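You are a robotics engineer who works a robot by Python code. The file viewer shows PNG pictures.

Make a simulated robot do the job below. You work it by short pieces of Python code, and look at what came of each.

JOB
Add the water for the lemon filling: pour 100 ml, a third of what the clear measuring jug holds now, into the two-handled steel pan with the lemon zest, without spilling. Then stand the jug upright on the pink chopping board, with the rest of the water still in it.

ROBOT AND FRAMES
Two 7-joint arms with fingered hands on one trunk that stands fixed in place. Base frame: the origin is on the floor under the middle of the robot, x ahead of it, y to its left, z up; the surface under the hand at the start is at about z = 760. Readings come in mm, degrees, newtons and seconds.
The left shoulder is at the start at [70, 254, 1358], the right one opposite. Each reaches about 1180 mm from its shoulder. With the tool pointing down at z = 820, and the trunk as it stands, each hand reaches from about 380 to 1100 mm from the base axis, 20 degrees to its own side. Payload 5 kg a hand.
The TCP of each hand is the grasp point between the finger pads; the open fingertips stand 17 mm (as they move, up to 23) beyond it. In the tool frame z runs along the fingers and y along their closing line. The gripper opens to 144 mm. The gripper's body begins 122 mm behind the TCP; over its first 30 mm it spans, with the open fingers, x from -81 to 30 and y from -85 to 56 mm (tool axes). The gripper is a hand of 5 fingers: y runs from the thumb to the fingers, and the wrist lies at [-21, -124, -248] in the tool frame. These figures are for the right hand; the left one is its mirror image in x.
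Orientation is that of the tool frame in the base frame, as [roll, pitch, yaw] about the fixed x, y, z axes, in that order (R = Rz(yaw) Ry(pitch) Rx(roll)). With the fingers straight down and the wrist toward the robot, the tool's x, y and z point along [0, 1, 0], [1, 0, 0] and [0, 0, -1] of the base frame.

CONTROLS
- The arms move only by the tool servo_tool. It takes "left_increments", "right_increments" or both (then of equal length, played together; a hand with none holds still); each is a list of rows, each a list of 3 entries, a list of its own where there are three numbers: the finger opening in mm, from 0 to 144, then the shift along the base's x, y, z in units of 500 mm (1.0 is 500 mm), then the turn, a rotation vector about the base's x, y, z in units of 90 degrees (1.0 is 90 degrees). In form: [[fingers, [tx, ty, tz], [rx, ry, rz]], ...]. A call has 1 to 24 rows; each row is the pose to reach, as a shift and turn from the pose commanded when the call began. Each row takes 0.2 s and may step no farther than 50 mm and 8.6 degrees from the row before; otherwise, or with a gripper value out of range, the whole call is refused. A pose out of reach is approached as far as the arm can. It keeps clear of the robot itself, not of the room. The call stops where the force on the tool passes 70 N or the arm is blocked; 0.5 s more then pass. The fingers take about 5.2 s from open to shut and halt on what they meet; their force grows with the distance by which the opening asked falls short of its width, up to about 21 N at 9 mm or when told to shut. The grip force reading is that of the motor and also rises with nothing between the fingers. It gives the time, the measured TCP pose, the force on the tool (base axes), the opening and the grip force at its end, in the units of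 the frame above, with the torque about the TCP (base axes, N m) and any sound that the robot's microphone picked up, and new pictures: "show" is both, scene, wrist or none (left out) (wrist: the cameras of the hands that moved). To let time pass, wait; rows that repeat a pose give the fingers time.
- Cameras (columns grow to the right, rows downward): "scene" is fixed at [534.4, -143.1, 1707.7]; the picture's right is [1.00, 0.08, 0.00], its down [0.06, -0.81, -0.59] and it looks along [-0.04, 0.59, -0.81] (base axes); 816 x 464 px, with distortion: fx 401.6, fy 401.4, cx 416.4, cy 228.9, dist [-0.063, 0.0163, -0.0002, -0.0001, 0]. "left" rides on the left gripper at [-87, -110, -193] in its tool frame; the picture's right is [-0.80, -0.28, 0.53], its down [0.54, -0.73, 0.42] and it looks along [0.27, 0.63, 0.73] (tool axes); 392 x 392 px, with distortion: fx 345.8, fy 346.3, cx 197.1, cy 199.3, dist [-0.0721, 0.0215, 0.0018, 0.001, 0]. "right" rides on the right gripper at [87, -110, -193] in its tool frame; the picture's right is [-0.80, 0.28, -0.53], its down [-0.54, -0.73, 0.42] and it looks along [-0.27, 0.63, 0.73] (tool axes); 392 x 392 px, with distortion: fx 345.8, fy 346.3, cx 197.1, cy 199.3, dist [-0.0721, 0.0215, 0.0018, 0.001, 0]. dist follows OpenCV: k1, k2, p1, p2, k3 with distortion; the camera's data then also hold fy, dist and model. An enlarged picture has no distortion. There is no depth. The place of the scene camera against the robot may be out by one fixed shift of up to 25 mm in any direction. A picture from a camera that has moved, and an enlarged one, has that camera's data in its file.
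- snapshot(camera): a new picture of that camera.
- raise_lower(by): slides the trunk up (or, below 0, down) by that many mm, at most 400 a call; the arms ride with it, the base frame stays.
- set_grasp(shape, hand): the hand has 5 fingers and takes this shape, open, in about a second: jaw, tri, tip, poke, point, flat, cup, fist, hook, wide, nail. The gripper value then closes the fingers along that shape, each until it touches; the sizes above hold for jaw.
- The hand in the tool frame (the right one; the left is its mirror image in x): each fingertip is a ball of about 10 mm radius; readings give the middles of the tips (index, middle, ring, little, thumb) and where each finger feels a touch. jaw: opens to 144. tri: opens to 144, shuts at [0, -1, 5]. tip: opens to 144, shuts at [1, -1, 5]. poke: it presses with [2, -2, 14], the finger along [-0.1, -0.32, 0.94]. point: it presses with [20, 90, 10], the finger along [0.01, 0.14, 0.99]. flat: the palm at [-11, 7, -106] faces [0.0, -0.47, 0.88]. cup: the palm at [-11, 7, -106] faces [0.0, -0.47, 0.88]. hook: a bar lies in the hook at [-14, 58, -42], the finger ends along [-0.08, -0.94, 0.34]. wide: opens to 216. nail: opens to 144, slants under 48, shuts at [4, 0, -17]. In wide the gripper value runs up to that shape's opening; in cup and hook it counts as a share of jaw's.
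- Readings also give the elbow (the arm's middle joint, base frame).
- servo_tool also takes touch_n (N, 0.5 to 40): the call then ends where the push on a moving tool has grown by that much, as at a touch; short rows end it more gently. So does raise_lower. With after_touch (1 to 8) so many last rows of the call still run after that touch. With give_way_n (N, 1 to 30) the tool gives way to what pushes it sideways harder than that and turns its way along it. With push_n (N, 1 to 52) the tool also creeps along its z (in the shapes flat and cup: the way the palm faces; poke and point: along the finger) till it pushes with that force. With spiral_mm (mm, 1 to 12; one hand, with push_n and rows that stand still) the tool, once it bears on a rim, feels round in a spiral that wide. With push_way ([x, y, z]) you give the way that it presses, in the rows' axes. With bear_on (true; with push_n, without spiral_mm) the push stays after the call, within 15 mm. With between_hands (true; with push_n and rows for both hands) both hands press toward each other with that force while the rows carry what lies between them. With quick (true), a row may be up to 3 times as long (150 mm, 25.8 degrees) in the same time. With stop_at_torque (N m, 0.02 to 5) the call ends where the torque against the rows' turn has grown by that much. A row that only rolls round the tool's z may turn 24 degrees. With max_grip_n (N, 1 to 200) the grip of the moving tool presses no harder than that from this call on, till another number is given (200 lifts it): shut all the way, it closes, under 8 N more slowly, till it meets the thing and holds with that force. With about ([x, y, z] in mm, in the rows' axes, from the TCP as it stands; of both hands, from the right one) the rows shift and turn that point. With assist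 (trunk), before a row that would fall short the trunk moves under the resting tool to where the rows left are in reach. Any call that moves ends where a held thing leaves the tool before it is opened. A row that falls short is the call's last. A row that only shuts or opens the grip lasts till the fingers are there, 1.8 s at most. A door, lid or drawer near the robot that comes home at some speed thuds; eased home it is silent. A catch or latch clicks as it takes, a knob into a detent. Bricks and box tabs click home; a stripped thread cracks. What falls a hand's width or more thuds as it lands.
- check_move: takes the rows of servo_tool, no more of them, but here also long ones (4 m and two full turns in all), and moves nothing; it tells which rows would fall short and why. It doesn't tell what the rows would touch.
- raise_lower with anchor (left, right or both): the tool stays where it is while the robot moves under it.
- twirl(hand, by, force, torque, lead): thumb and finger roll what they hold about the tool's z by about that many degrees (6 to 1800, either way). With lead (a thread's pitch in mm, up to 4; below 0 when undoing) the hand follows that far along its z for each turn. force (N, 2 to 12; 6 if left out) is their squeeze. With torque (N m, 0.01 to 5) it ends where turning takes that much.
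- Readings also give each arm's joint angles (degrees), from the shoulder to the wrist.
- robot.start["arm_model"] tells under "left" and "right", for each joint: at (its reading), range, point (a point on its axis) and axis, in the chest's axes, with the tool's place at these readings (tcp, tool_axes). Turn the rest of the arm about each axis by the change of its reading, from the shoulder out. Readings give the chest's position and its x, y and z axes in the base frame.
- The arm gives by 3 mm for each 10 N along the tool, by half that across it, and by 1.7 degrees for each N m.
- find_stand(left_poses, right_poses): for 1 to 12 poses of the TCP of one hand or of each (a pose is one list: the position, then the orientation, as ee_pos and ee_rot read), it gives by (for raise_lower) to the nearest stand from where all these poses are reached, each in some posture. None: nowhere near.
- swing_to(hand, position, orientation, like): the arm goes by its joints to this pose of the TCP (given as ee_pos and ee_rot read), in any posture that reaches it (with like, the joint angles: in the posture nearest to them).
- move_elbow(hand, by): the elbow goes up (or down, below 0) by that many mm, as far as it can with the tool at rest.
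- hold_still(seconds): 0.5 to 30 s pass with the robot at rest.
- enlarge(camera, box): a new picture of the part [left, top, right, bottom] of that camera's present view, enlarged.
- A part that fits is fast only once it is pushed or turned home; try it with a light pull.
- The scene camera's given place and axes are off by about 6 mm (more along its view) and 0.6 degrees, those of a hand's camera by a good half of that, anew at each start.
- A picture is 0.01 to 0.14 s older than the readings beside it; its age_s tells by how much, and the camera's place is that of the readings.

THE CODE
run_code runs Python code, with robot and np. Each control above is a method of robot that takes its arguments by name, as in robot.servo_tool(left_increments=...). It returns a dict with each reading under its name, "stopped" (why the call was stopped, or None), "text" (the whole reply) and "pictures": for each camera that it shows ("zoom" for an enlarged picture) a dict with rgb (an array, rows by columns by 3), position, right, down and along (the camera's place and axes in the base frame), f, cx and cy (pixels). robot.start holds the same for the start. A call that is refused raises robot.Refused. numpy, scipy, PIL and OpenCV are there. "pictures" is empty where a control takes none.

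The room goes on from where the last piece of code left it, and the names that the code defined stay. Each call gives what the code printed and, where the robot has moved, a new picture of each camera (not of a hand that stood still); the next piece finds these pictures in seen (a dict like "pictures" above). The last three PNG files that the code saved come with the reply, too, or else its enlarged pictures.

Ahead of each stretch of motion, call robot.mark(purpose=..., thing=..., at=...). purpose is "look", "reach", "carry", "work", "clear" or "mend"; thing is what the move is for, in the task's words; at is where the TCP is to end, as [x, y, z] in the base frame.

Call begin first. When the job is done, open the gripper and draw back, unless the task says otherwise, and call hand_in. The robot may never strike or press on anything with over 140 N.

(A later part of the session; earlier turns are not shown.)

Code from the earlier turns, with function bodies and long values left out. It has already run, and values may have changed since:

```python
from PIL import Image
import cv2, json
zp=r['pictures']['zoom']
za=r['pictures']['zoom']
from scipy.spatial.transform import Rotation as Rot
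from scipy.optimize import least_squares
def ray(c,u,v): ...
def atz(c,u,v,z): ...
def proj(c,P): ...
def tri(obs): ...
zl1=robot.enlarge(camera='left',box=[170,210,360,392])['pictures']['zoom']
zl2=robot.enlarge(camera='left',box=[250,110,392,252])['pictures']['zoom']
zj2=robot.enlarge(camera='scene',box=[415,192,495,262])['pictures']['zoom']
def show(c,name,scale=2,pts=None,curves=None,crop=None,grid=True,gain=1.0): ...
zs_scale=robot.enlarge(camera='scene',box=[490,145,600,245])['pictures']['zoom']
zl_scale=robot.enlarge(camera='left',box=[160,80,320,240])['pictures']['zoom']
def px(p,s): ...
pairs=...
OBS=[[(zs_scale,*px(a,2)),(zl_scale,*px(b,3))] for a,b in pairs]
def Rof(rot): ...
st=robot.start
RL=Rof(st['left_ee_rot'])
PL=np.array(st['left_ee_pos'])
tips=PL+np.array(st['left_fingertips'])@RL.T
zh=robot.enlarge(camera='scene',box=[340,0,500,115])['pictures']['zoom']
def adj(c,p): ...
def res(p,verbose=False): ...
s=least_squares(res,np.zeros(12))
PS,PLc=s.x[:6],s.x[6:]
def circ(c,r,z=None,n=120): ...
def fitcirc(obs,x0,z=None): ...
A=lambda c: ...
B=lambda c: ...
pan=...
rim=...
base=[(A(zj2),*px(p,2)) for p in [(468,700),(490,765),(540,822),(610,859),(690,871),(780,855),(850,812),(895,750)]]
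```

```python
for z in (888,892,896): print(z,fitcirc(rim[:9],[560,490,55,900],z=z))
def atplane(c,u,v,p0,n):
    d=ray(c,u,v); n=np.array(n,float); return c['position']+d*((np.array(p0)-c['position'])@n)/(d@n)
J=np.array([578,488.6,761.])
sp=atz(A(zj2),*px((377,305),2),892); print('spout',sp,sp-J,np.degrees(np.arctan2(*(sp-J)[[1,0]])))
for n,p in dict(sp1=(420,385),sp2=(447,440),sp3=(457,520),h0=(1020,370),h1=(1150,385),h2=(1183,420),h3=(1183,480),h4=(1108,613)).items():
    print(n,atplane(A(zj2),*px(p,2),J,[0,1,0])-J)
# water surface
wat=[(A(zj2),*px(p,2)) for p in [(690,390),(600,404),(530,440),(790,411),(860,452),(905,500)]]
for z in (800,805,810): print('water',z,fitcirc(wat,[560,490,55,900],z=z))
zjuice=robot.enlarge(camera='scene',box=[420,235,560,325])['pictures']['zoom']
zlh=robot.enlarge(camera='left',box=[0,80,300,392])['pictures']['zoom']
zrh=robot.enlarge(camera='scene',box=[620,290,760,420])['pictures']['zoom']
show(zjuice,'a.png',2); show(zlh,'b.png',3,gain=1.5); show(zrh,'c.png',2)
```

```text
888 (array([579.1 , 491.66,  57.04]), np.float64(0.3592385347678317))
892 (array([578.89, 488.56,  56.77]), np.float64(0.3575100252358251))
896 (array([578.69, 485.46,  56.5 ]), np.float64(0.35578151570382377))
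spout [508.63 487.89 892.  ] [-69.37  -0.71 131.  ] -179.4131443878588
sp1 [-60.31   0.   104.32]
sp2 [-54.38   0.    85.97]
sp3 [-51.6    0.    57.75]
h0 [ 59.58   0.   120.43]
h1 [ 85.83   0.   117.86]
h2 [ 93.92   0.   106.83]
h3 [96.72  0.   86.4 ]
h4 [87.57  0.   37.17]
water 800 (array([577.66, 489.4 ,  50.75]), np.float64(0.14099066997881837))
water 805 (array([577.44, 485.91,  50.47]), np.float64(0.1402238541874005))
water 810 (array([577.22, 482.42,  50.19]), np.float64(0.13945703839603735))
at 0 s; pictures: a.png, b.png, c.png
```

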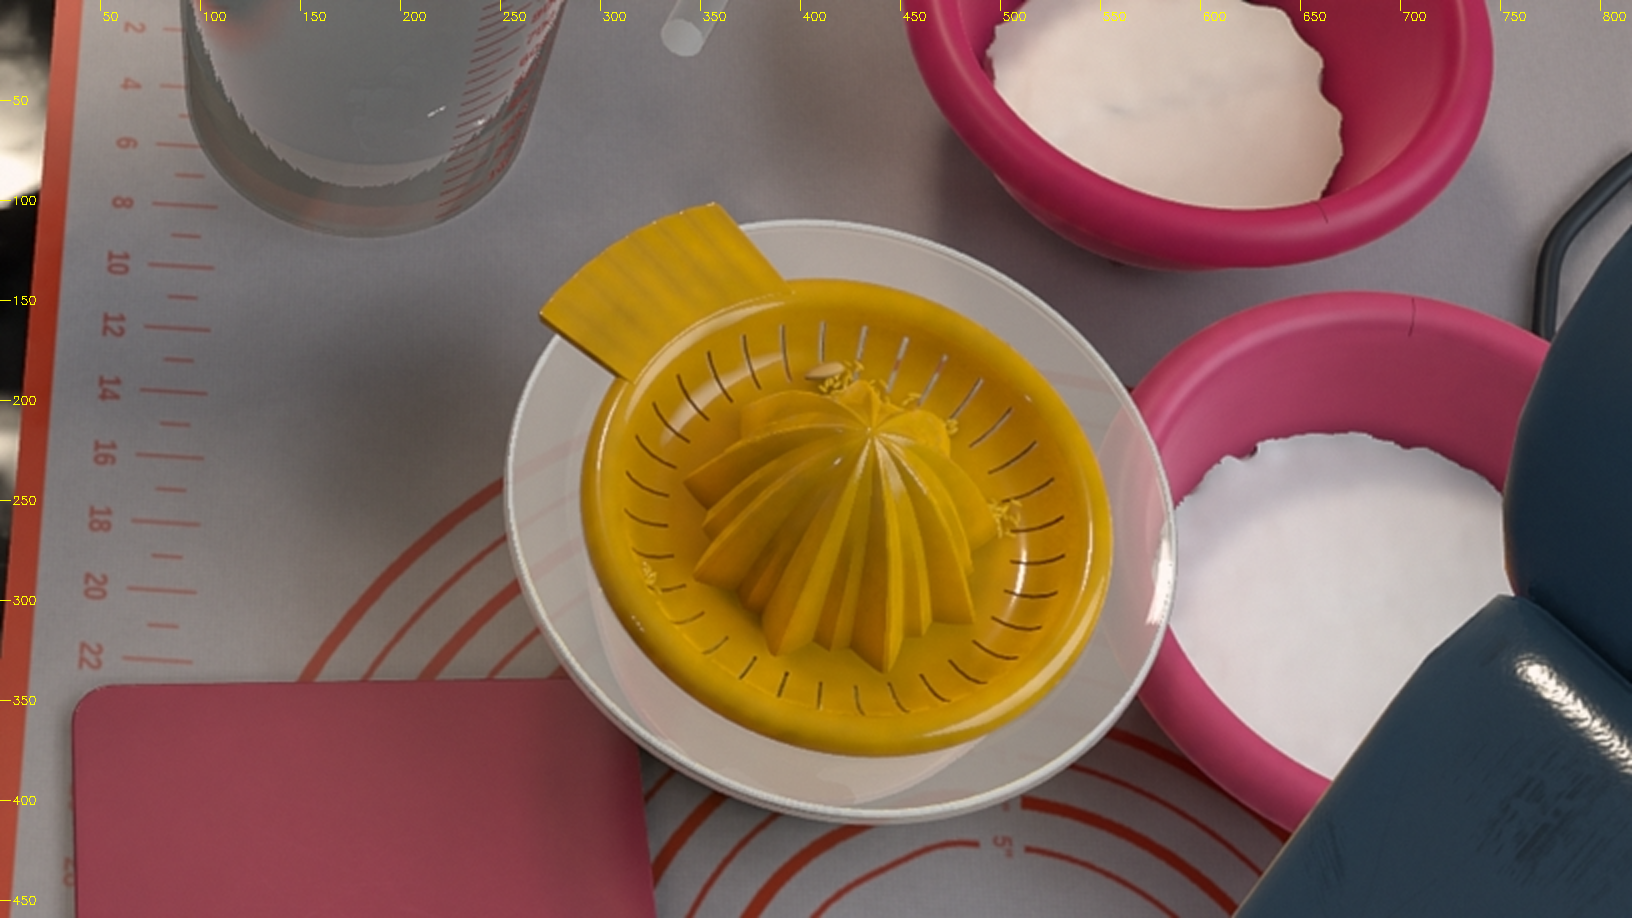

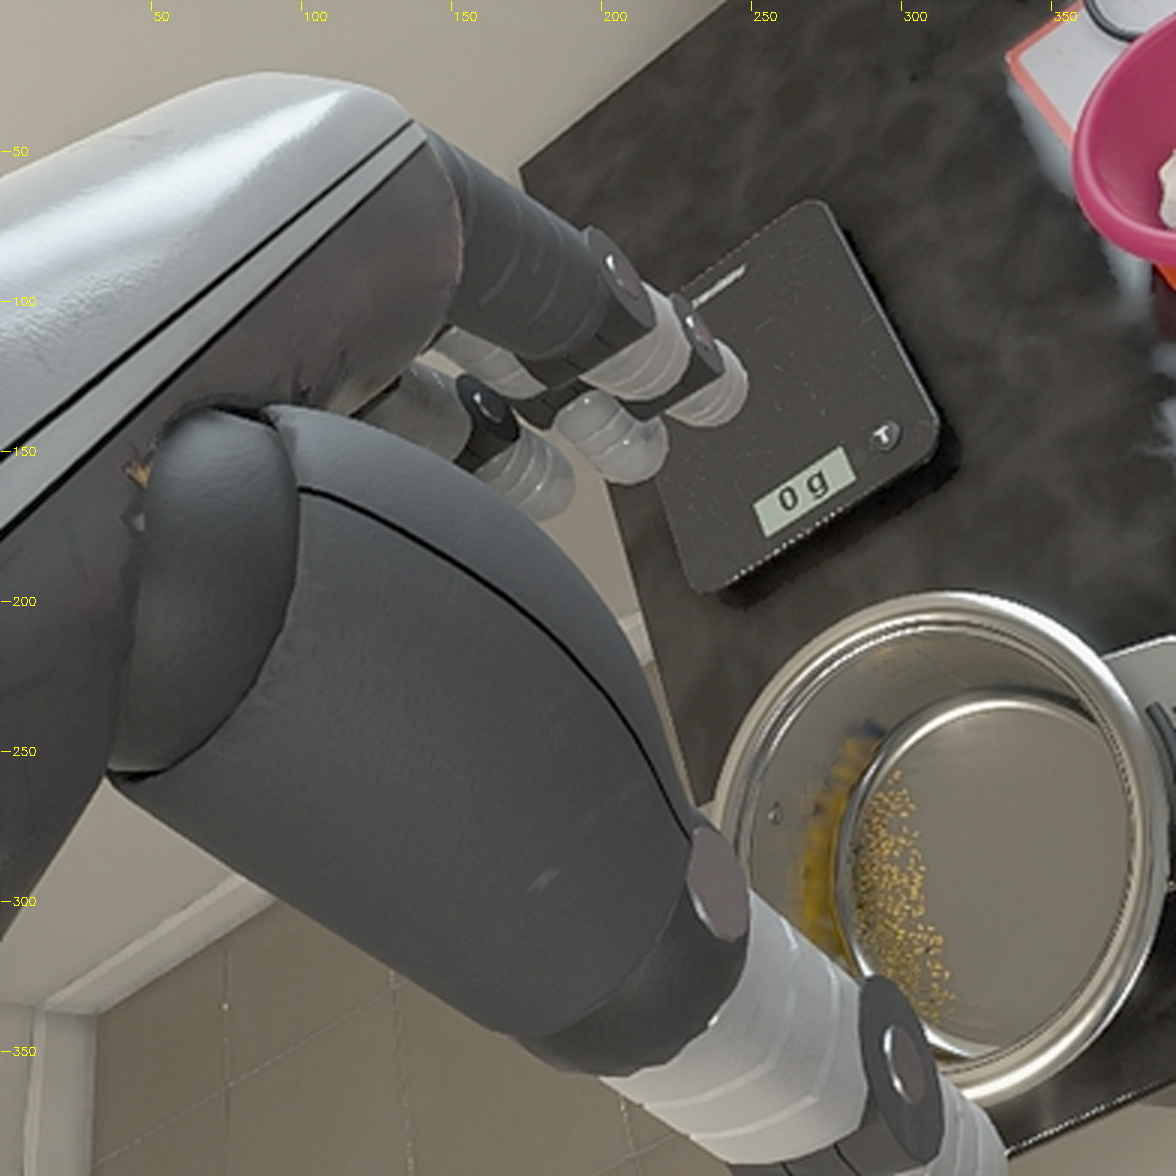

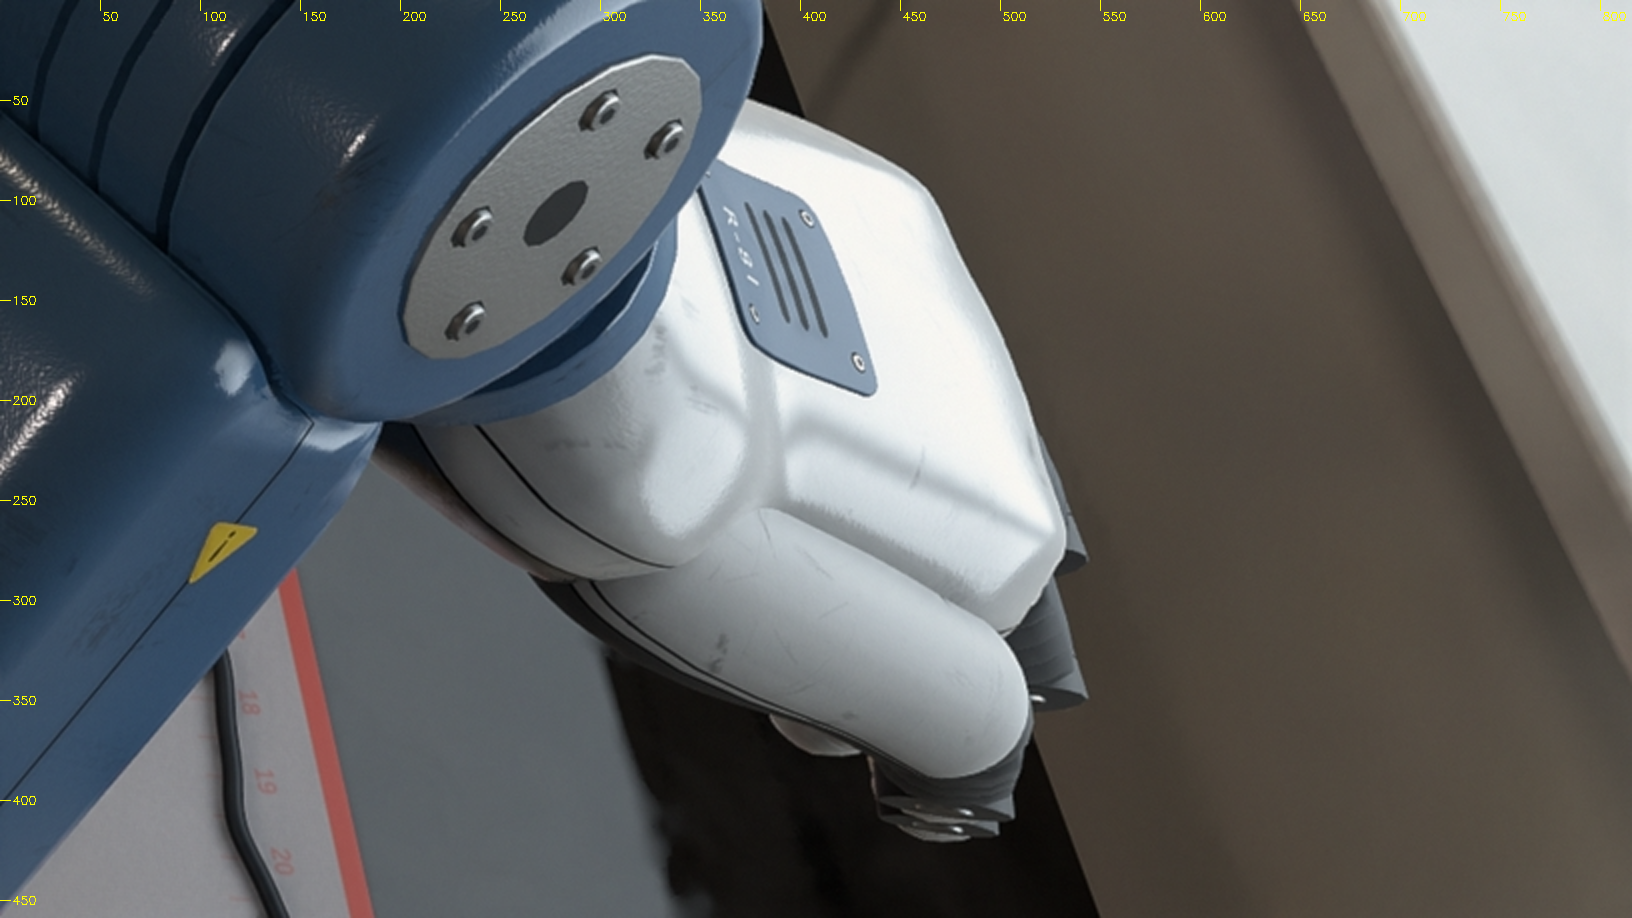

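```python
bowl=[(A(zjuice),*px(p,2)) for p in [(505,490),(552,338),(810,220),(1000,266),(1130,390),(1177,550),(1100,740),(880,820),(690,768),(560,645)]]
for z in (810,830,850):
    print(z,fitcirc(bowl,[690,350,80,0],z=z),[atz(A(zjuice),*px(p,2),z) for p in [(540,314),(620,237),(718,204),(870,428)]])
for p in [(75,690),(560,680),(640,790)]: print(atz(A(zjuice),*px(p,2),768))
for p in [(248,282),(327,281),(339,419),(250,420),(265,388),(322,388)]: print('board',atz(A(za),*p,768))
T=lambda P:(P-PL)@RL
for n,a,b in [('iDIP',(1077,789),(700,330)),('iPIP',(1047,696),(621,275)),('tIP',(606,727),(903,1065)),('tMCP',(646,607),(718,882)),('itip',(1095,826),(712,388)),('seam',(980,518),(413,122))]:
    P,e=tri([(A(zh),*px(a,2)),(B(zlh),*px(b,3))]); print(n,T(P),e[0])
for n,a,x in [('mDIP',(1136,741),6),('mPIP',(1143,628),5),('iMCP',(1000,505),-15),('tbase',(725,400),0),('ttip',(590,782),0),('palm',(920,532),-15),('back',(1030,370),5),('back2',(1030,460),-22),('mMCP',(1030,410),8)]:
    print(n,T(atplane(A(zh),*px(a,2),PL+RL[:,0]*x,RL[:,0])))
print(proj(B(zlh),tips)*3)
```

```text
810 (array([701.22, 340.57,  84.44]), np.float64(0.6069961485169203)) [array([625.31, 390.63, 810.  ]), array([646.36, 415.58, 810.  ]), array([672.39, 427.63, 810.  ]), array([709.33, 362.76, 810.  ])]
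830 (array([697.6 , 329.74,  82.58]), np.float64(0.5936456790869598)) [array([623.36, 378.7 , 830.  ]), array([643.94, 403.1 , 830.  ]), array([669.4 , 414.89, 830.  ]), array([705.53, 351.44, 830.  ])]
850 (array([693.98, 318.91,  80.72]), np.float64(0.5802952096569799)) [array([621.41, 366.77, 850.  ]), array([641.53, 390.62, 850.  ]), array([666.42, 402.15, 850.  ]), array([701.73, 340.13, 850.  ])]
[510.62 296.07 768.  ]
[634.46 307.39 768.  ]
[654.47 278.53 768.  ]
board [512.46 295.82 768.  ]
board [654.47 307.57 768.  ]
board [669.71  73.2  768.  ]
board [530.9   62.24 768.  ]
board [551.94 112.42 768.  ]
board [643.63 118.69 768.  ]
iDIP [-20.76  72.99 -16.17] 0.2826895882105688
iPIP [-23.09  61.35 -49.95] 0.29836556299084577
tIP [-13.99 -73.14 -25.55] 0.08782341297805875
tMCP [-20.31 -58.63 -71.54] 0.09969241518560558
itip [-9.28 79.89  6.34] 0.4715736553583385
seam [ -29.31   38.24 -110.8 ] 0.6068540574375233
mDIP [  6.    91.02 -15.03]
mPIP [  5.    89.29 -55.24]
iMCP [ -15.     43.61 -105.58]
tbase [  -0.    -36.15 -125.07]
ttip [ -0.   -80.95   4.86]
palm [-15.    21.1  -96.13]
back [   5.     49.76 -134.78]
back2 [ -22.     51.09 -123.8 ]
mMCP [   8.     50.61 -121.22]
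[[ 701.68  380.98]
 [ 620.2   438.99]
 [ 529.99  477.62]
 [ 382.13  494.12]
 [ 939.87 1185.59]]
at 0 s; pictures: none, as the robot has not moved
```

```python
AM=robot.start['arm_model']['left']
CH=np.array(st['chest position']); CA=np.array(st['chest axes']).T
def fk(q,am=AM,ch=None):
    ch=CH if ch is None else ch
    R=np.eye(3);t=np.zeros(3);pts=[]
    for i in range(7):
        p=np.array(am['point'][i]);a=np.array(am['axis'][i]);a=a/np.linalg.norm(a)
        pts.append(R@p+t)
        Ri=Rot.from_rotvec(a*np.radians(q[i]-am['at'][i])).as_matrix()
        t=t+R@(p-Ri@p);R=R@Ri
    return ch+CA@(R@np.array(am['tcp'])+t), CA@R@np.array(am['tool_axes']).T, ch+np.array(pts)@CA.T
q0=np.array(st['left_joint angles']); print(fk(q0))
lo,hi=np.array(AM['range']).T
def ik(P,R,qi,w=0.05,qref=None,ch=None):
    qref=qi if qref is None else qref
    def f(q):
        p,r,_=fk(q,ch=ch); return np.r_[p-P,Rot.from_matrix(r@R.T).as_rotvec()*400,w*(q-qref)]
    s=least_squares(f,np.clip(qi,lo+1,hi-1),bounds=(lo,hi)); return s.x,np.linalg.norm(s.fun[:6])
def Rgrasp(az,ph):
    a,p=np.radians([az,ph]); z=np.array([np.cos(a)*np.cos(p),np.sin(a)*np.cos(p),-np.sin(p)]); y=np.array([-np.sin(a),np.cos(a),0]); return np.c_[np.cross(y,z),y,z]
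eul=lambda R:Rot.from_matrix(R).as_euler('xyz',degrees=True)
rng=np.random.default_rng(0)
RG=Rgrasp(60,22); PG=np.array([576.5,486,829])
for k in range(14):
    qi=lo+(hi-lo)*rng.random(7); q,e=ik(PG,RG,qi,w=0.01)
    if e<1: print(q.round(0),fk(q)[2][[3,5,6]].round(0).tolist())
print(robot.find_stand(left_poses=[list(PG)+list(eul(RG))])['text'])
```

```text
(array([ 495.59,  677.22, 1119.08]), array([[-0.,  1.,  0.],
       [ 1.,  0.,  0.],
       [ 0.,  0., -1.]]), array([[  71.17,  172.58, 1357.89],
       [  71.21,  254.58, 1357.83],
       [  44.22,  371.54, 1284.95],
       [  10.21,  659.51, 1128.51],
       [ 130.03,  694.21, 1197.72],
       [ 370.22,  698.02, 1366.79],
       [ 403.56,  698.08, 1322.96]]))
[  5.  10. -15.  93. 118. 115. -11.] [[146.0, 328.0, 900.0], [565.0, 218.0, 902.0], [557.0, 270.0, 886.0]]
[  7. -23.  21.  93. -96. -80. 162.] [[154.0, 83.0, 929.0], [565.0, 218.0, 902.0], [557.0, 270.0, 886.0]]
[  75.   32. -132.   93.   62. -115. -108.] [[461.0, 483.0, 1229.0], [565.0, 218.0, 902.0], [557.0, 270.0, 886.0]]
[  75.   32. -132.   93.   62. -115. -108.] [[461.0, 483.0, 1229.0], [565.0, 218.0, 902.0], [557.0, 270.0, 886.0]]
[   5.   10.  -15.   93.  -62. -115.  169.] [[146.0, 328.0, 900.0], [565.0, 218.0, 902.0], [557.0, 270.0, 886.0]]
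[  7. -23.  21.  93. -96. -80. 162.] [[154.0, 83.0, 929.0], [565.0, 218.0, 902.0], [557.0, 270.0, 886.0]]
by: 0.0
at 0 s; pictures: scene
```

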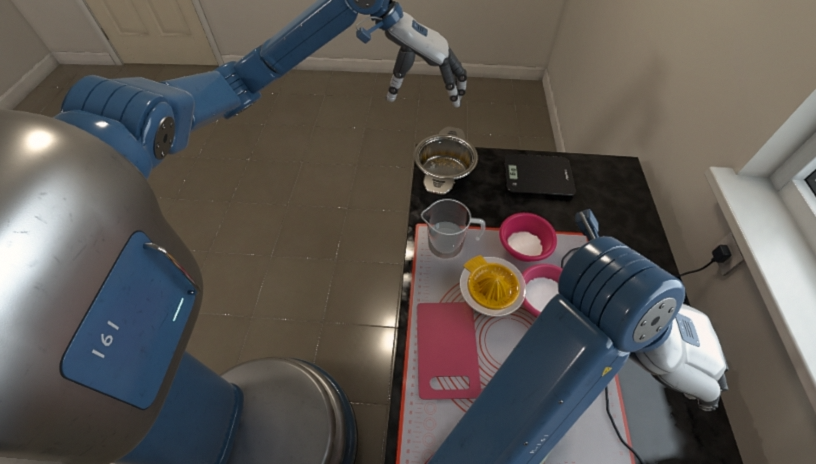

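```python
def chain(pts,n=5):
    pts=np.array(pts,float); return np.vstack([a+(b-a)*np.linspace(0,1,n)[:,None] for a,b in zip(pts[:-1],pts[1:])])
def handmodel(closed):
    if not closed:
        F=[[(-15,44,-100,13),(-12,62,-50,11.5),(-10,73,-16,10.5),(-9,81,5,10)],[(10,50,-105,13),(14,89,-55,12),(15,91,-15,11),(16,82,6,10)],[(35,48,-105,13),(37,85,-60,12),(38,90,-22,11),(39,83,0,10)],[(60,40,-112,13),(61,65,-75,12),(61,80,-26,10)],[(-5,-36,-125,22),(-5,-48,-98,22),(-5,-59,-71,15),(-2,-73,-25,12),(0,-83,3,10.5)]]
    else:
        F=[[(-15,44,-100,13),(-12,53,-48,11.5),(-10,60,-12,10.5),(-9,64,10,10)],[(10,50,-105,13),(14,80,-50,12),(15,75,-10,11),(16,63,10,10)],[(35,48,-105,13),(37,77,-55,12),(38,74,-16,11),(39,61,5,10)],[(60,40,-112,13),(61,56,-70,12),(61,45,-18,10)],[(-5,-36,-125,22),(-5,-44,-97,22),(-5,-51,-69,15),(-2,-58,-21,12),(0,-63,8,10.5)]]
    out=[chain(f) for f in F]
    for x in (-12,12,36,60): out.append(chain([(x,36,-115,21),(x,-20,-165,24),(x*.6+8,-60,-185,28)]))
    out.append(chain([(21,-80,-190,42),(21,-124,-248,48),(21,-157,-292,72)]))
    out.append(chain([(-87,-110,-193,25),(-20,-100,-210,12)]))
    return np.vstack(out)
HO,HC=handmodel(False),handmodel(True)
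def jugr(h,a):  # outer radius; a: angle from the spout (rad)
    a=(a+np.pi)%(2*np.pi)-np.pi
    return 48.5+9.3*h/131+13*np.clip((h-78)/53,0,1)**1.5*np.exp(-(a/0.3)**2)
hh,aa=np.meshgrid(np.linspace(0,131,34),np.linspace(-np.pi,np.pi,120,endpoint=False))
rr=jugr(hh,aa); JUG=np.c_[(-rr*np.cos(aa)).ravel(),(-rr*np.sin(aa)).ravel(),hh.ravel()]
HANDLE=chain([(58,0,120),(86,0,118),(94,0,107),(97,0,86),(88,0,37)],8)
from scipy.spatial import cKDTree
tJ=cKDTree(JUG+J); tH=cKDTree(HANDLE+J)
def dcyl(P,c,r,top):
    dr=np.linalg.norm(P[:,:2]-c,axis=1)-r; dz=P[:,2]-top
    return np.where((dr<0)&(dz<0),np.maximum(dr,dz),np.hypot(np.maximum(dr,0),np.maximum(dz,0)))
TAB=np.vstack([chain([atz(A(zjuice),*px(p,2),z) for p in [(625,380),(540,314),(620,237),(718,204),(790,290)]],8) for z in (820,835,850)]); tT=cKDTree(TAB)
def clear(P,R,H=HO,jug=True):
    W=P+H[:,:3]@R.T; r=H[:,3]
    d=dict(table=(np.where(W[:,0]+r>465,W[:,2]-np.where(W[:,1]<310,770,761),999)-r).min(),tab=(tT.query(W)[0]-r).min(),bowl=(dcyl(W,[697,328],84,850)-r).min(),pan=(np.minimum(dcyl(W,[567,757],98,852),dcyl(W,[547,650],42,846))-r).min())
    if jug: d.update(jug=(tJ.query(W)[0]-r).min(),handle=(tH.query(W)[0]-6-r).min())
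    return {k:round(float(v)) for k,v in d.items()}
for az in (55,60,65):
  for ph,h in ((18,72),(22,69),(26,66)):
    R=Rgrasp(az,ph); P=J+[0,0,h]-3*np.array([np.cos(np.radians(az)),np.sin(np.radians(az)),0])
    print(az,ph,clear(P,R),clear(P,R,HC))
for az,back,up in ((60,30,12),(57,30,12),(60,60,30),(54,60,30),(50,90,55),(45,120,90),(40,120,120)):
    R=Rgrasp(az,22); P=J+[0,0,69+up]-(3+back)*np.array([np.cos(np.radians(az)),np.sin(np.radians(az)),0])
    q,e=ik(P,R,np.array([5,0,-5,95,115,100,-10.]))
    print(az,back,up,P,clear(P,R),q.round(0),e)
qpre=q
for t in np.linspace(0,1,11):
    p,r,pts=fk(q0+(qpre-q0)*t); print(p.round(0),eul(r).round(0),pts[3].round(0),clear(p,r))
```

```text
55 18 {'table': 12, 'tab': 20, 'bowl': 26, 'pan': 64, 'jug': 6, 'handle': 38} {'table': 10, 'tab': 35, 'bowl': 39, 'pan': 66, 'jug': -4, 'handle': 34}
55 22 {'table': 12, 'tab': 19, 'bowl': 26, 'pan': 63, 'jug': 5, 'handle': 38} {'table': 9, 'tab': 34, 'bowl': 39, 'pan': 66, 'jug': -5, 'handle': 34}
55 26 {'table': 13, 'tab': 18, 'bowl': 27, 'pan': 63, 'jug': 4, 'handle': 37} {'table': 9, 'tab': 34, 'bowl': 39, 'pan': 66, 'jug': -5, 'handle': 34}
60 18 {'table': 12, 'tab': 22, 'bowl': 24, 'pan': 71, 'jug': 6, 'handle': 31} {'table': 10, 'tab': 34, 'bowl': 29, 'pan': 71, 'jug': -5, 'handle': 29}
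60 22 {'table': 12, 'tab': 21, 'bowl': 25, 'pan': 70, 'jug': 5, 'handle': 30} {'table': 9, 'tab': 34, 'bowl': 30, 'pan': 71, 'jug': -5, 'handle': 29}
60 26 {'table': 13, 'tab': 21, 'bowl': 25, 'pan': 70, 'jug': 4, 'handle': 30} {'table': 9, 'tab': 34, 'bowl': 33, 'pan': 70, 'jug': -5, 'handle': 29}
65 18 {'table': 12, 'tab': 21, 'bowl': 13, 'pan': 78, 'jug': 6, 'handle': 23} {'table': 10, 'tab': 28, 'bowl': 13, 'pan': 76, 'jug': -5, 'handle': 25}
65 22 {'table': 12, 'tab': 21, 'bowl': 16, 'pan': 77, 'jug': 5, 'handle': 23} {'table': 9, 'tab': 29, 'bowl': 16, 'pan': 76, 'jug': -5, 'handle': 24}
65 26 {'table': 13, 'tab': 22, 'bowl': 20, 'pan': 77, 'jug': 4, 'handle': 23} {'table': 9, 'tab': 31, 'bowl': 20, 'pan': 75, 'jug': -5, 'handle': 24}
60 30 12 [561.5  460.02 842.  ] {'table': 24, 'tab': 13, 'bowl': 16, 'pan': 100, 'jug': 16, 'handle': 61} [  2.  -0.  -8.  96. 106. 108. -16.] 0.006414788415410261
57 30 12 [560.03 460.92 842.  ] {'table': 24, 'tab': 12, 'bowl': 17, 'pan': 95, 'jug': 16, 'handle': 65} [  0.   1.  -8.  98. 107. 106. -17.] 0.006738322861853478
60 60 30 [546.5  434.04 860.  ] {'table': 53, 'tab': 11, 'bowl': 10, 'pan': 131, 'jug': 25, 'handle': 81} [  0.  -2. -10. 100. 103. 111. -18.] 0.009390423010893824
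54 60 30 [540.97 437.63 860.  ] {'table': 53, 'tab': 16, 'bowl': 15, 'pan': 121, 'jug': 25, 'handle': 87} [ -3.   1. -11. 104. 105. 107. -20.] 0.01064231454315077
50 90 55 [518.22 417.36 885.  ] {'table': 97, 'tab': 40, 'bowl': 39, 'pan': 149, 'jug': 37, 'handle': 117} [ -7.   1. -14. 111. 104. 106. -23.] 0.015398189468794442
45 120 90 [491.03 401.63 920.  ] {'table': 147, 'tab': 90, 'bowl': 82, 'pan': 179, 'jug': 69, 'handle': 154} [-12.   3. -17. 120. 103. 105. -28.] 0.020912984989301515
40 120 120 [483.78 409.54 950.  ] {'table': 177, 'tab': 119, 'bowl': 114, 'pan': 181, 'jug': 78, 'handle': 167} [-14.   6. -17. 127. 105. 104. -32.] 0.024445927648039312
[ 496.  677. 1119.] [180.  -0.  90.] [  10.  660. 1129.] {'table': 342, 'tab': 376, 'bowl': 373, 'pan': 251, 'jug': 244, 'handle': 284}
[ 563.  615. 1095.] [164.   6.  84.] [   3.  636. 1092.] {'table': 299, 'tab': 319, 'bowl': 316, 'pan': 215, 'jug': 196, 'handle': 241}
[ 615.  552. 1095.] [148.  12.  79.] [  -3.  608. 1058.] {'table': 278, 'tab': 266, 'bowl': 264, 'pan': 200, 'jug': 148, 'handle': 186}
[ 651.  502. 1113.] [131.  18.  76.] [  -8.  577. 1026.] {'table': 280, 'tab': 221, 'bowl': 220, 'pan': 228, 'jug': 154, 'handle': 159}
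[ 669.  472. 1138.] [115.  25.  76.] [-11. 543. 997.] {'table': 297, 'tab': 216, 'bowl': 215, 'pan': 243, 'jug': 166, 'handle': 176}
[ 671.  464. 1157.] [99. 34. 77.] [-14. 507. 971.] {'table': 277, 'tab': 229, 'bowl': 229, 'pan': 220, 'jug': 151, 'handle': 202}
[ 658.  472. 1158.] [87. 45. 79.] [-15. 467. 949.] {'table': 245, 'tab': 239, 'bowl': 238, 'pan': 236, 'jug': 133, 'handle': 213}
[ 632.  483. 1133.] [78. 57. 85.] [-16. 426. 930.] {'table': 230, 'tab': 222, 'bowl': 218, 'pan': 225, 'jug': 136, 'handle': 205}
[ 594.  484. 1083.] [ 80.  71. 100.] [-15. 383. 915.] {'table': 219, 'tab': 198, 'bowl': 198, 'pan': 197, 'jug': 118, 'handle': 176}
[ 544.  462. 1017.] [134.  80. 165.] [-14. 340. 904.] {'table': 199, 'tab': 151, 'bowl': 152, 'pan': 155, 'jug': 80, 'handle': 149}
[484. 410. 950.] [-180.   68. -140.] [-11. 295. 898.] {'table': 177, 'tab': 119, 'bowl': 114, 'pan': 181, 'jug': 78, 'handle': 167}
at 0 s; pictures: none, as the robot has not moved
```

```python
uaz=lambda a:np.array([np.cos(np.radians(a)),np.sin(np.radians(a)),0])
Rp=Rgrasp(47,22); Pp=J+[0,0,69+75]-108*uaz(47)
qp,e=ik(Pp,Rp,np.array([-10,6,-17,118,105,105,-27.])); print(Pp,qp,e)
for t in np.linspace(0.6,1,5):
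    p,r,pts=fk(q0+(qp-q0)*t); print(p.round(0),clear(p,r))
robot.mark(purpose='reach',thing='clear measuring jug',at=[576.5,486,830])
try:
    r=robot.swing_to(hand='left',position=Pp.tolist(),orientation=eul(Rp).tolist(),like=qp.tolist()); print(r['text']); last=r
except robot.Refused as ex: print('refused',ex)
```

```text
[504.34 409.61 905.  ] [ -9.52   3.81 -16.52 116.46 104.62 107.14 -25.8 ] 0.0017648743237099365
[ 679.  518. 1125.] {'table': 184, 'tab': 211, 'bowl': 211, 'pan': 194, 'jug': 95, 'handle': 174}
[ 653.  524. 1090.] {'table': 136, 'tab': 181, 'bowl': 173, 'pan': 173, 'jug': 89, 'handle': 160}
[ 615.  513. 1034.] {'table': 121, 'tab': 158, 'bowl': 156, 'pan': 139, 'jug': 63, 'handle': 124}
[565. 477. 967.] {'table': 130, 'tab': 104, 'bowl': 103, 'pan': 105, 'jug': 33, 'handle': 95}
[504. 410. 905.] {'table': 132, 'tab': 67, 'bowl': 62, 'pan': 164, 'jug': 52, 'handle': 136}
time: 7.3
left_ee_pos: [504.2, 408.8, 904.7]
left_ee_rot: [179.8, 68.1, -133.1]
left_force: [-0.4, -0.3, 0.0]
left_torque: [-0.01, 0.05, -0.01]
left_finger_gap: 143.9
left_grasp_force: 0.1
left_shape: jaw
left_fingertips: [[-8.7, 80.9, 4.6], [16.0, 81.8, 5.6], [38.9, 83.1, 0.0], [61.0, 79.9, -26.7], [-0.6, -83.5, 3.4]]
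left_joint angles: [-10.5, 1.6, -15.0, 117.0, 102.8, 104.8, -26.6]
left_elbow: [15.3, 258.0, 889.2]
right_ee_pos: [832.0, 32.0, 1156.3]
right_ee_rot: [-179.9, 0.1, 90.0]
right_force: [0.2, 0.4, 0.8]
right_torque: [-0.03, 0.02, 0.01]
right_finger_gap: 143.8
right_grasp_force: 0.0
right_shape: jaw
right_fingertips: [[8.8, 81.4, 5.4], [-15.8, 82.0, 6.2], [-38.7, 82.7, -0.2], [-61.3, 80.2, -25.3], [0.5, -82.3, 3.1]]
right_joint angles: [57.0, -0.3, -34.0, 89.8, 11.1, -106.4, 35.6]
right_elbow: [481.8, -228.6, 1128.1]
trunk travel left (down, up): [-455.0, 485.0]
chest position: [6.0, 0.8, 1356.5]
chest axes: [[1.0, 0.0, -0.0046], [0.0, 1.0, -0.0007], [0.0046, 0.0007, 1.0]]
at 7 s; pictures: scene, left
```

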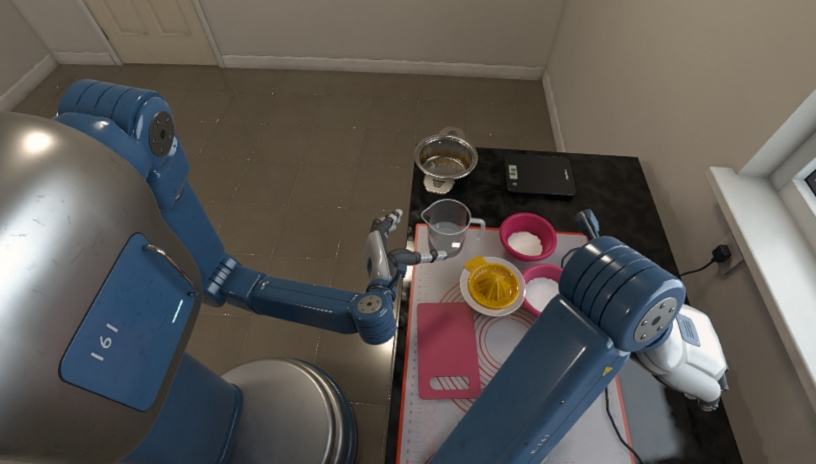

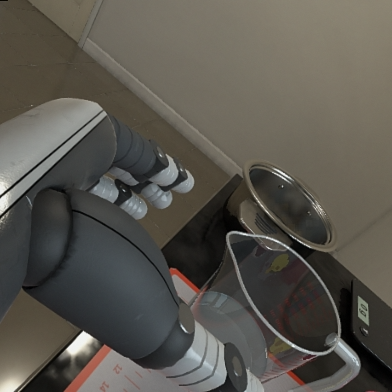

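```python
z2j=robot.enlarge(camera='left',box=[180,205,367,392])['pictures']['zoom']
z2p=robot.enlarge(camera='left',box=[215,145,392,322])['pictures']['zoom']
z2s=robot.enlarge(camera='scene',box=[350,190,520,290])['pictures']['zoom']
P2=np.array(last['left_ee_pos']);R2=Rof(last['left_ee_rot']); tips2=P2+np.array(last['left_fingertips'])@R2.T
def rimcurve(h=131,off=-1.0):
    a=np.linspace(-np.pi,np.pi,120,endpoint=False); r=jugr(h,a)+off; return np.c_[-r*np.cos(a),-r*np.sin(a),np.full(120,h)]
cur=[rimcurve()+J,circ(J,48),HANDLE+J,circ([567.4,756.9,851],98)]
show(z2j,'a.png',3,curves=cur,gain=1.3); show(z2p,'b.png',3,curves=cur,gain=1.3); show(A(z2s),'c.png',2,curves=cur,pts=proj(A(z2s),tips2))
```

```text
at 7 s; pictures: a.png, b.png, c.png
```

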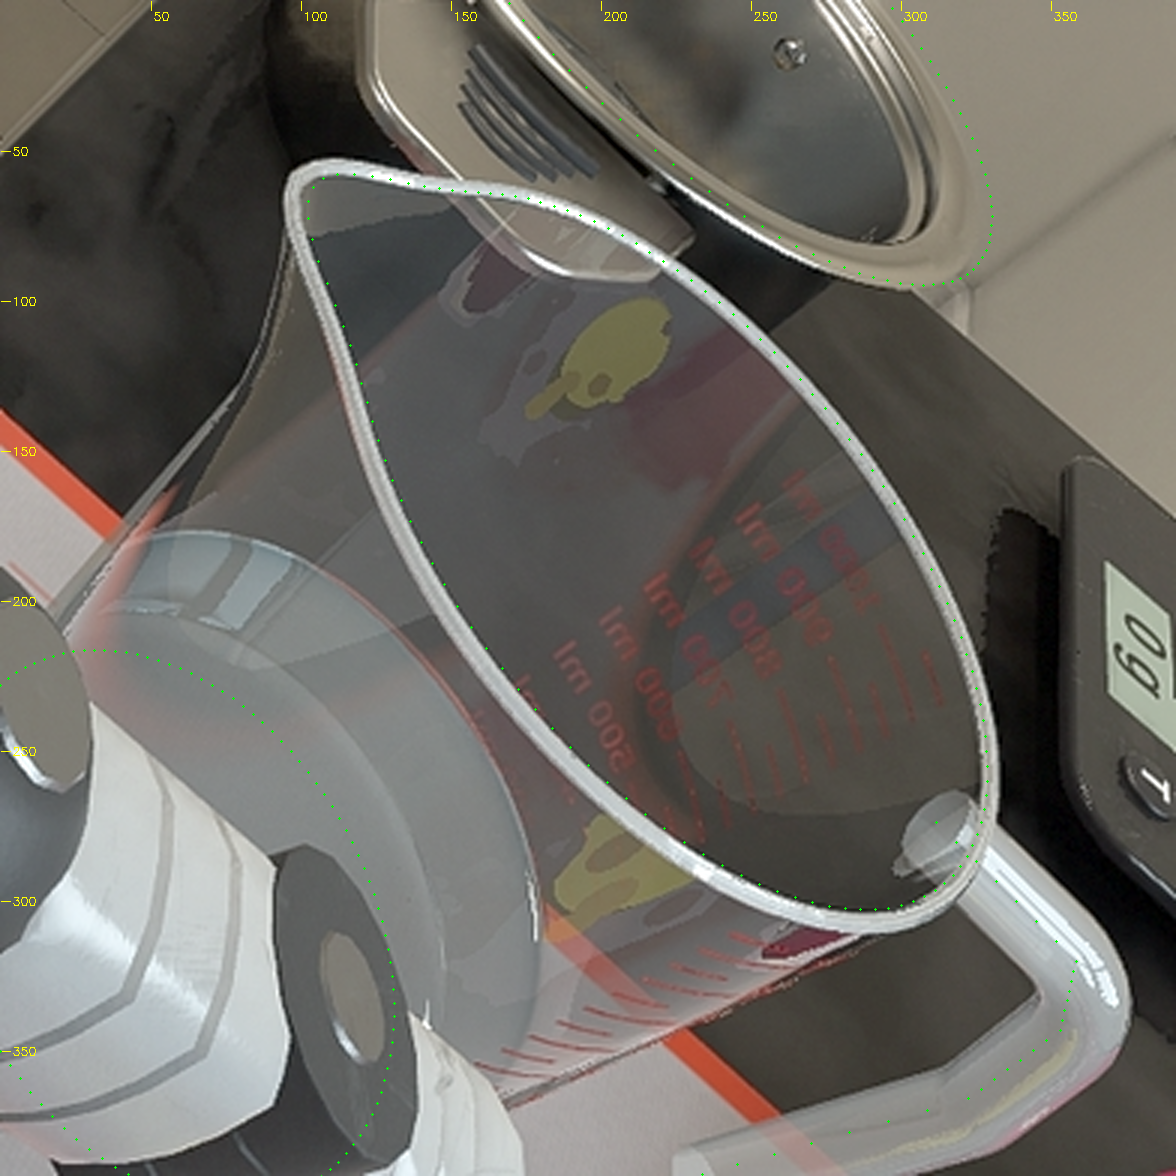

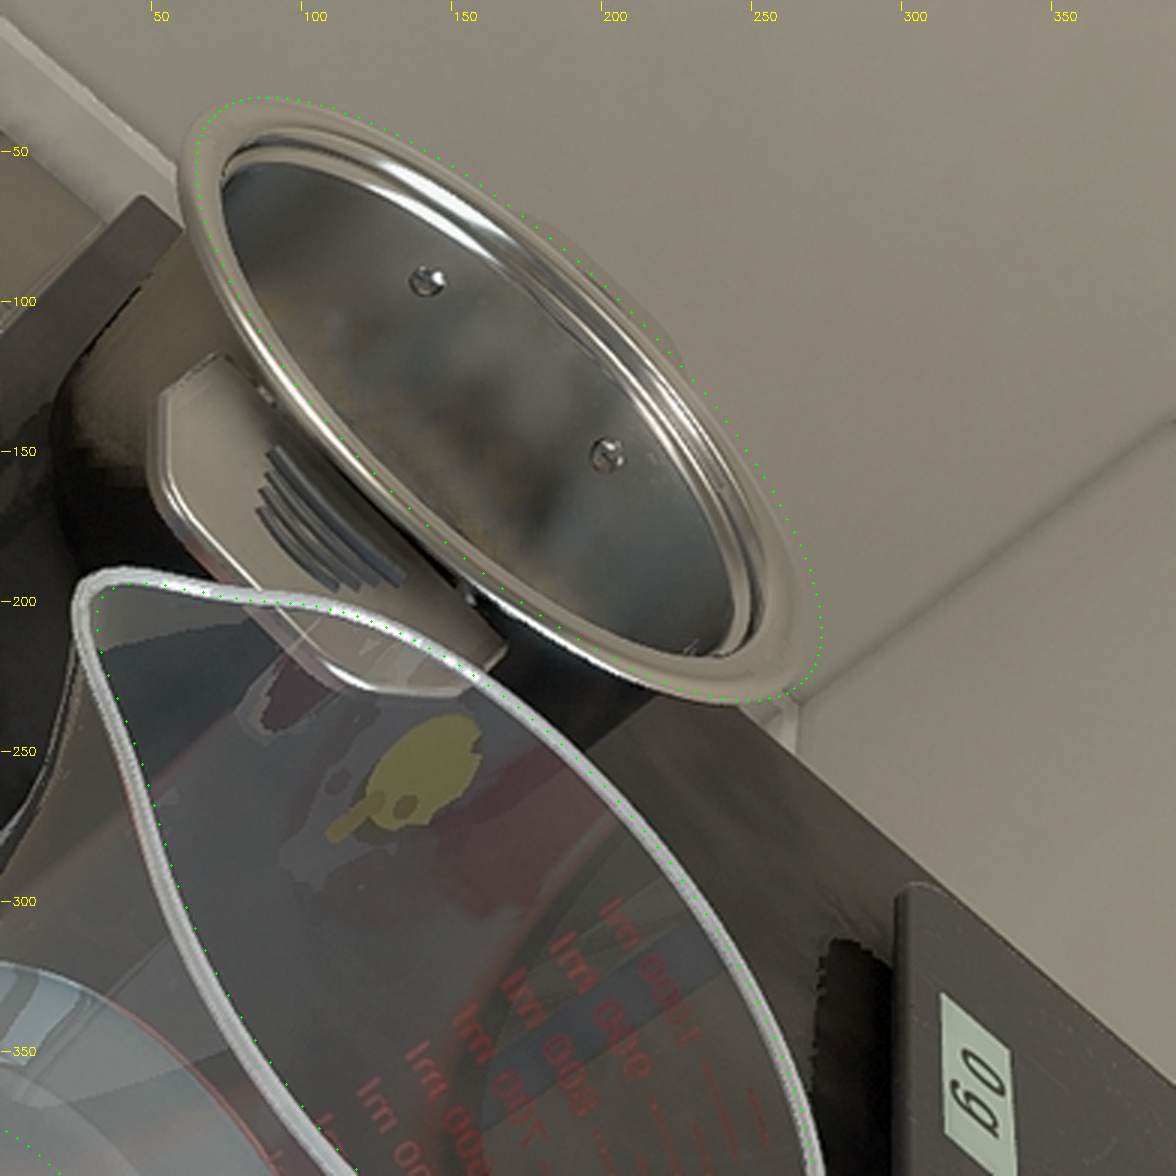

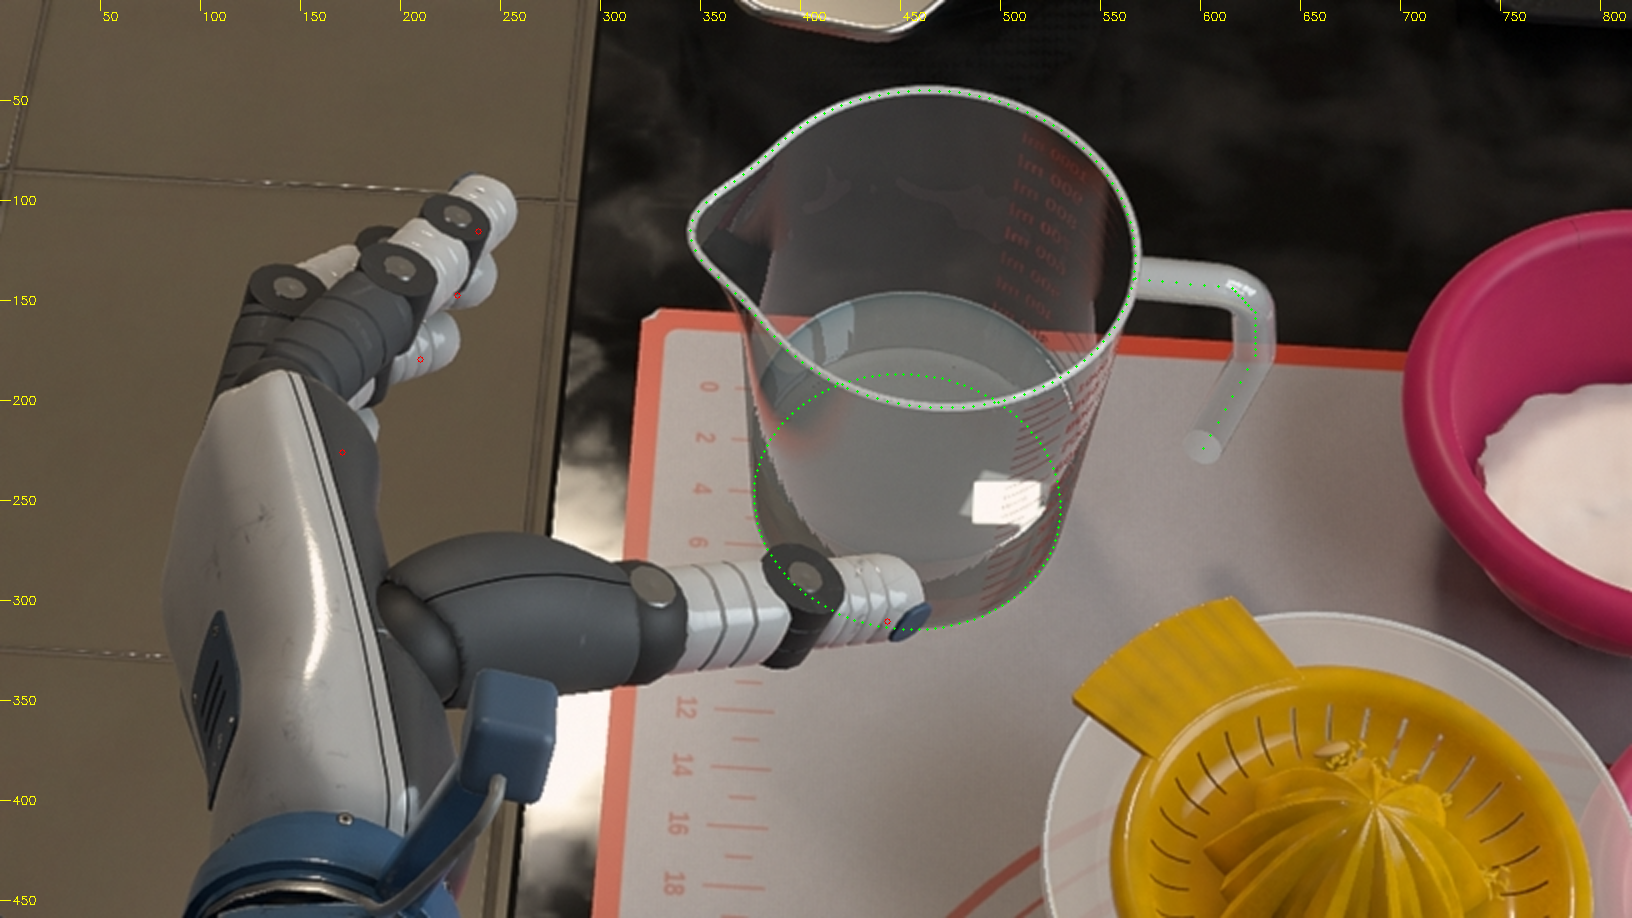

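```python
def adjL(c,p):  # correction in the camera's own axes
    M=np.c_[c['right'],c['down'],c['along']]; d=dict(c); d['position']=c['position']+M@p[:3]
    M2=M@Rot.from_rotvec(np.radians(p[3:6])).as_matrix(); d['right'],d['down'],d['along']=M2.T; return d
S=lambda c,p:('s',c,px(p,2)); L=lambda c,p:('l',c,px(p,3))
WP=[[('s',o[0][0],o[0][1:]),('l',o[1][0],o[1][1:])] for o in OBS]
for i,p in {0:(941,992),1:(1009,1047),3:(946,1123),8:(608,455),9:(260,511),10:(336,587),11:(276,451),12:(403,583)}.items(): WP[i].append(L(z2p,p))
WP.append([S(zp,(754,308)),L(z2p,(427,281))])
poses={0:(PL,RL),2:(P2,R2)}
ft=np.array(st['left_fingertips'])
TP=[(None,[(0,S(zh,(1077,789))),(0,L(zlh,(700,330))),(2,S(z2s,(457,215)))]),
(None,[(0,S(zh,(1047,696))),(0,L(zlh,(621,275))),(2,S(z2s,(398,268)))]),
(None,[(0,S(zh,(606,727))),(0,L(zlh,(903,1065))),(2,S(z2s,(805,578)))]),
(None,[(0,S(zh,(646,607))),(0,L(zlh,(718,882))),(2,S(z2s,(653,584)))]),
(None,[(0,S(zh,(1143,628))),(2,S(z2s,(289,287)))]),
(None,[(0,S(zh,(980,518))),(0,L(zlh,(413,122))),(2,S(z2s,(291,374)))]),
(ft[0],[(0,S(zh,(1095,826))),(0,L(zlh,(708,384))),(2,S(z2s,(483,208)))]),
(ft[4],[(0,S(zh,(590,782))),(2,S(z2s,(888,599)))]),
(ft[1],[(0,L(zlh,(627,443))),(2,S(z2s,(465,274)))]),
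(ft[2],[(0,L(zlh,(537,481))),(2,S(z2s,(429,342)))])]
rimO=[S(zj2,p) for p in [(715,101),(860,131),(960,208),(1016,335),(975,460),(880,528),(750,555),(620,533),(580,131)]]+[('l',zl2,p) for p in [(306,190),(318,147),(350,110),(388,88),(315,235),(345,274),(388,297)]]+[L(z2j,p) for p in [(665,262),(780,362),(880,482),(950,620),(990,770),(960,888),(870,924),(740,890),(600,790),(490,670),(420,565)]]
baseO=[S(zj2,p) for p in [(468,700),(490,765),(540,822),(610,859),(690,871),(780,855),(850,812),(895,750)]]
def lines(ls):
    Am=sum(np.eye(3)-np.outer(d,d) for o,d in ls); b=sum((np.eye(3)-np.outer(d,d))@o for o,d in ls); P=np.linalg.solve(Am,b)
    return P,np.concatenate([np.cross(P-o,d) for o,d in ls])
def res2(p,v=False):
    cam=lambda o:adj(o[1],p[:6]) if o[0]=='s' else adjL(o[1],p[6:12])
    ln=lambda o:(cam(o)['position'],ray(cam(o),*o[2]))
    out=[]
    for i,w in enumerate(WP):
        P,e=lines([ln(o) for o in w]); out+=list(e/0.5)
        if i==4: out.append((P[2]-761)/3)
        if v: print('W',i,P,np.abs(e).max().round(2))
    for k,w in TP:
        ls=[]
        for j,o in w:
            a,d=ln(o); Pj,Rj=poses[j]; ls.append(((a-Pj)@Rj,d@Rj))
        P,e=lines(ls); out+=list(e/(0.5 if k is None else 1))
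        if k is not None: out+=list((P-k)/1.3)
        if v: print('T',k,P,np.abs(e).max().round(2))
    out+=[(np.linalg.norm(atz(cam(o),*o[2],p[14])[:2]-p[12:14])-p[15])/0.5 for o in rimO]
    out+=[(np.linalg.norm(atz(cam(o),*o[2],p[16])[:2]-p[12:14])-p[17])/0.5 for o in baseO]
    out+=list(p[:3]/14)+list(p[3:6]/0.45)+list(p[6:9]/2.5)+list(p[9:12]/0.25)
    return np.array(out)
s=least_squares(res2,np.r_[PS,np.zeros(6),578,488,892,57,761,48]); print(s.x,s.cost); _=res2(s.x,True); print(s.fun[-47:])
```

```text
[ -1.59 -18.96  28.2   -0.59  -0.42  -0.53   0.29   2.4   -4.55  -0.3   -0.16  -0.07 580.04 480.88 892.26  57.28 759.72  48.55] 67.55032327870163
W 0 [784.57 803.81 772.2 ] 0.23
W 1 [807.81 803.32 773.11] 0.32
W 2 [807.97 742.79 772.51] 0.04
W 3 [782.73 741.85 774.74] 0.67
W 4 [981.91 522.61 755.45] 0.36
W 5 [973.11 793.25 772.42] 0.03
W 6 [972.79 753.1  772.28] 0.34
W 7 [668.22 480.56 797.63] 0.3
W 8 [616.97 828.14 818.61] 0.24
W 9 [536.19 637.25 835.14] 0.64
W 10 [558.06 633.25 835.54] 0.68
W 11 [532.2  660.51 835.46] 0.36
W 12 [570.32 654.16 835.27] 0.28
W 13 [548.04 842.8  816.84] 0.04
T None [-21.1   73.26 -16.72] 0.33
T None [-23.57  61.35 -51.12] 0.37
T None [-14.8  -75.34 -26.57] 0.46
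T None [-21.62 -60.75 -73.43] 0.44
T None [  2.09  89.62 -58.87] 0.17
T None [ -29.81   37.55 -112.94] 0.23
T [-8.7 80.9  4.6] [-9.75 80.88  5.34] 0.62
T [ -0.6 -83.5   3.4] [  2.62 -83.42   7.1 ] 0.2
T [16.  81.8  5.6] [15.18 80.92  6.29] 0.29
T [38.9 83.1  0. ] [36.16 78.97 -2.8 ] 0.35
[ 2.    2.18  0.06  0.89  0.95 -0.86 -1.67 -1.45  0.81 -1.36  0.82  2.02  1.55 -1.93 -0.49 -0.51 -0.53 -1.97 -0.28 -2.35  0.23  1.28  0.42  0.23 -0.47 -0.22
  0.65  0.58  0.9   1.23  0.89 -0.41 -1.27 -1.57 -0.35 -0.11 -1.35  2.01 -1.31 -0.94 -1.19  0.11  0.96 -1.82 -1.2  -0.64 -0.26]
at 7 s; pictures: none, as the robot has not moved
```

```python
from scipy.interpolate import PchipInterpolator, CubicSpline
CP,CR=Pp.copy(),Rp.copy()   # commanded pose
def mkrows(path,g):
    gs=np.broadcast_to(g,len(path))
    return [[float(gi),((P-CP)/500).tolist(),(Rot.from_matrix(R@CR.T).as_rotvec(degrees=True)/90).tolist()] for (P,R),gi in zip(path,gs)]
def brief(r):
    print('\n'.join(l for l in r['text'].split('\n') if not l.startswith(('right_','chest axes','trunk'))))
def go(path,g,quiet=False,**kw):
    global CP,CR,last
    r=robot.servo_tool(left_increments=mkrows(path,g),**kw); last=r
    if r['stopped']: print('STOPPED',r['stopped']); CP,CR=np.array(r['left_ee_pos']),Rof(r['left_ee_rot'])
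    else: CP,CR=path[-1][0].copy(),path[-1][1].copy()
    if not quiet: brief(r)
    return r
def setJ(j):
    global J,tJ,tH
    J=np.array(j,float); tJ=cKDTree(JUG+J); tH=cKDTree(HANDLE+J)
setJ([579,484.5,761])
Pm=J+[0,0,69+24]-42*uaz(54)+3*uaz(144)
path=[(Pp+(Pm-Pp)*t,Rgrasp(47+7*t,22)) for t in (0.1,0.3,0.55,0.78,0.93,1)]
for P,R in path: print(P,clear(P,R))
print(robot.check_move(left_increments=mkrows(path+[(J+[0,0,69]-3*uaz(60),Rgrasp(60,22))],144))['text'])
```

```text
[509.1  413.88 899.9 ] {'table': 127, 'tab': 59, 'bowl': 56, 'pan': 158, 'jug': 46, 'handle': 125}
[518.61 422.42 889.7 ] {'table': 102, 'tab': 44, 'bowl': 43, 'pan': 145, 'jug': 36, 'handle': 110}
[530.49 433.08 876.95] {'table': 70, 'tab': 29, 'bowl': 29, 'pan': 129, 'jug': 27, 'handle': 93}
[541.43 442.9  865.22] {'table': 58, 'tab': 20, 'bowl': 19, 'pan': 115, 'jug': 23, 'handle': 79}
[548.56 449.3  857.57] {'table': 40, 'tab': 17, 'bowl': 15, 'pan': 107, 'jug': 20, 'handle': 72}
[551.89 452.28 854.  ] {'table': 36, 'tab': 15, 'bowl': 15, 'pan': 103, 'jug': 19, 'handle': 69}
every row is in reach
left fingertips at the last pose, as now bent (base frame): [[511.0, 529.0, 836.0], [506.0, 523.0, 813.0], [498.0, 511.0, 794.0], [484.0, 480.0, 784.0], [651.0, 443.0, 829.0]]
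at 7 s; pictures: scene
```

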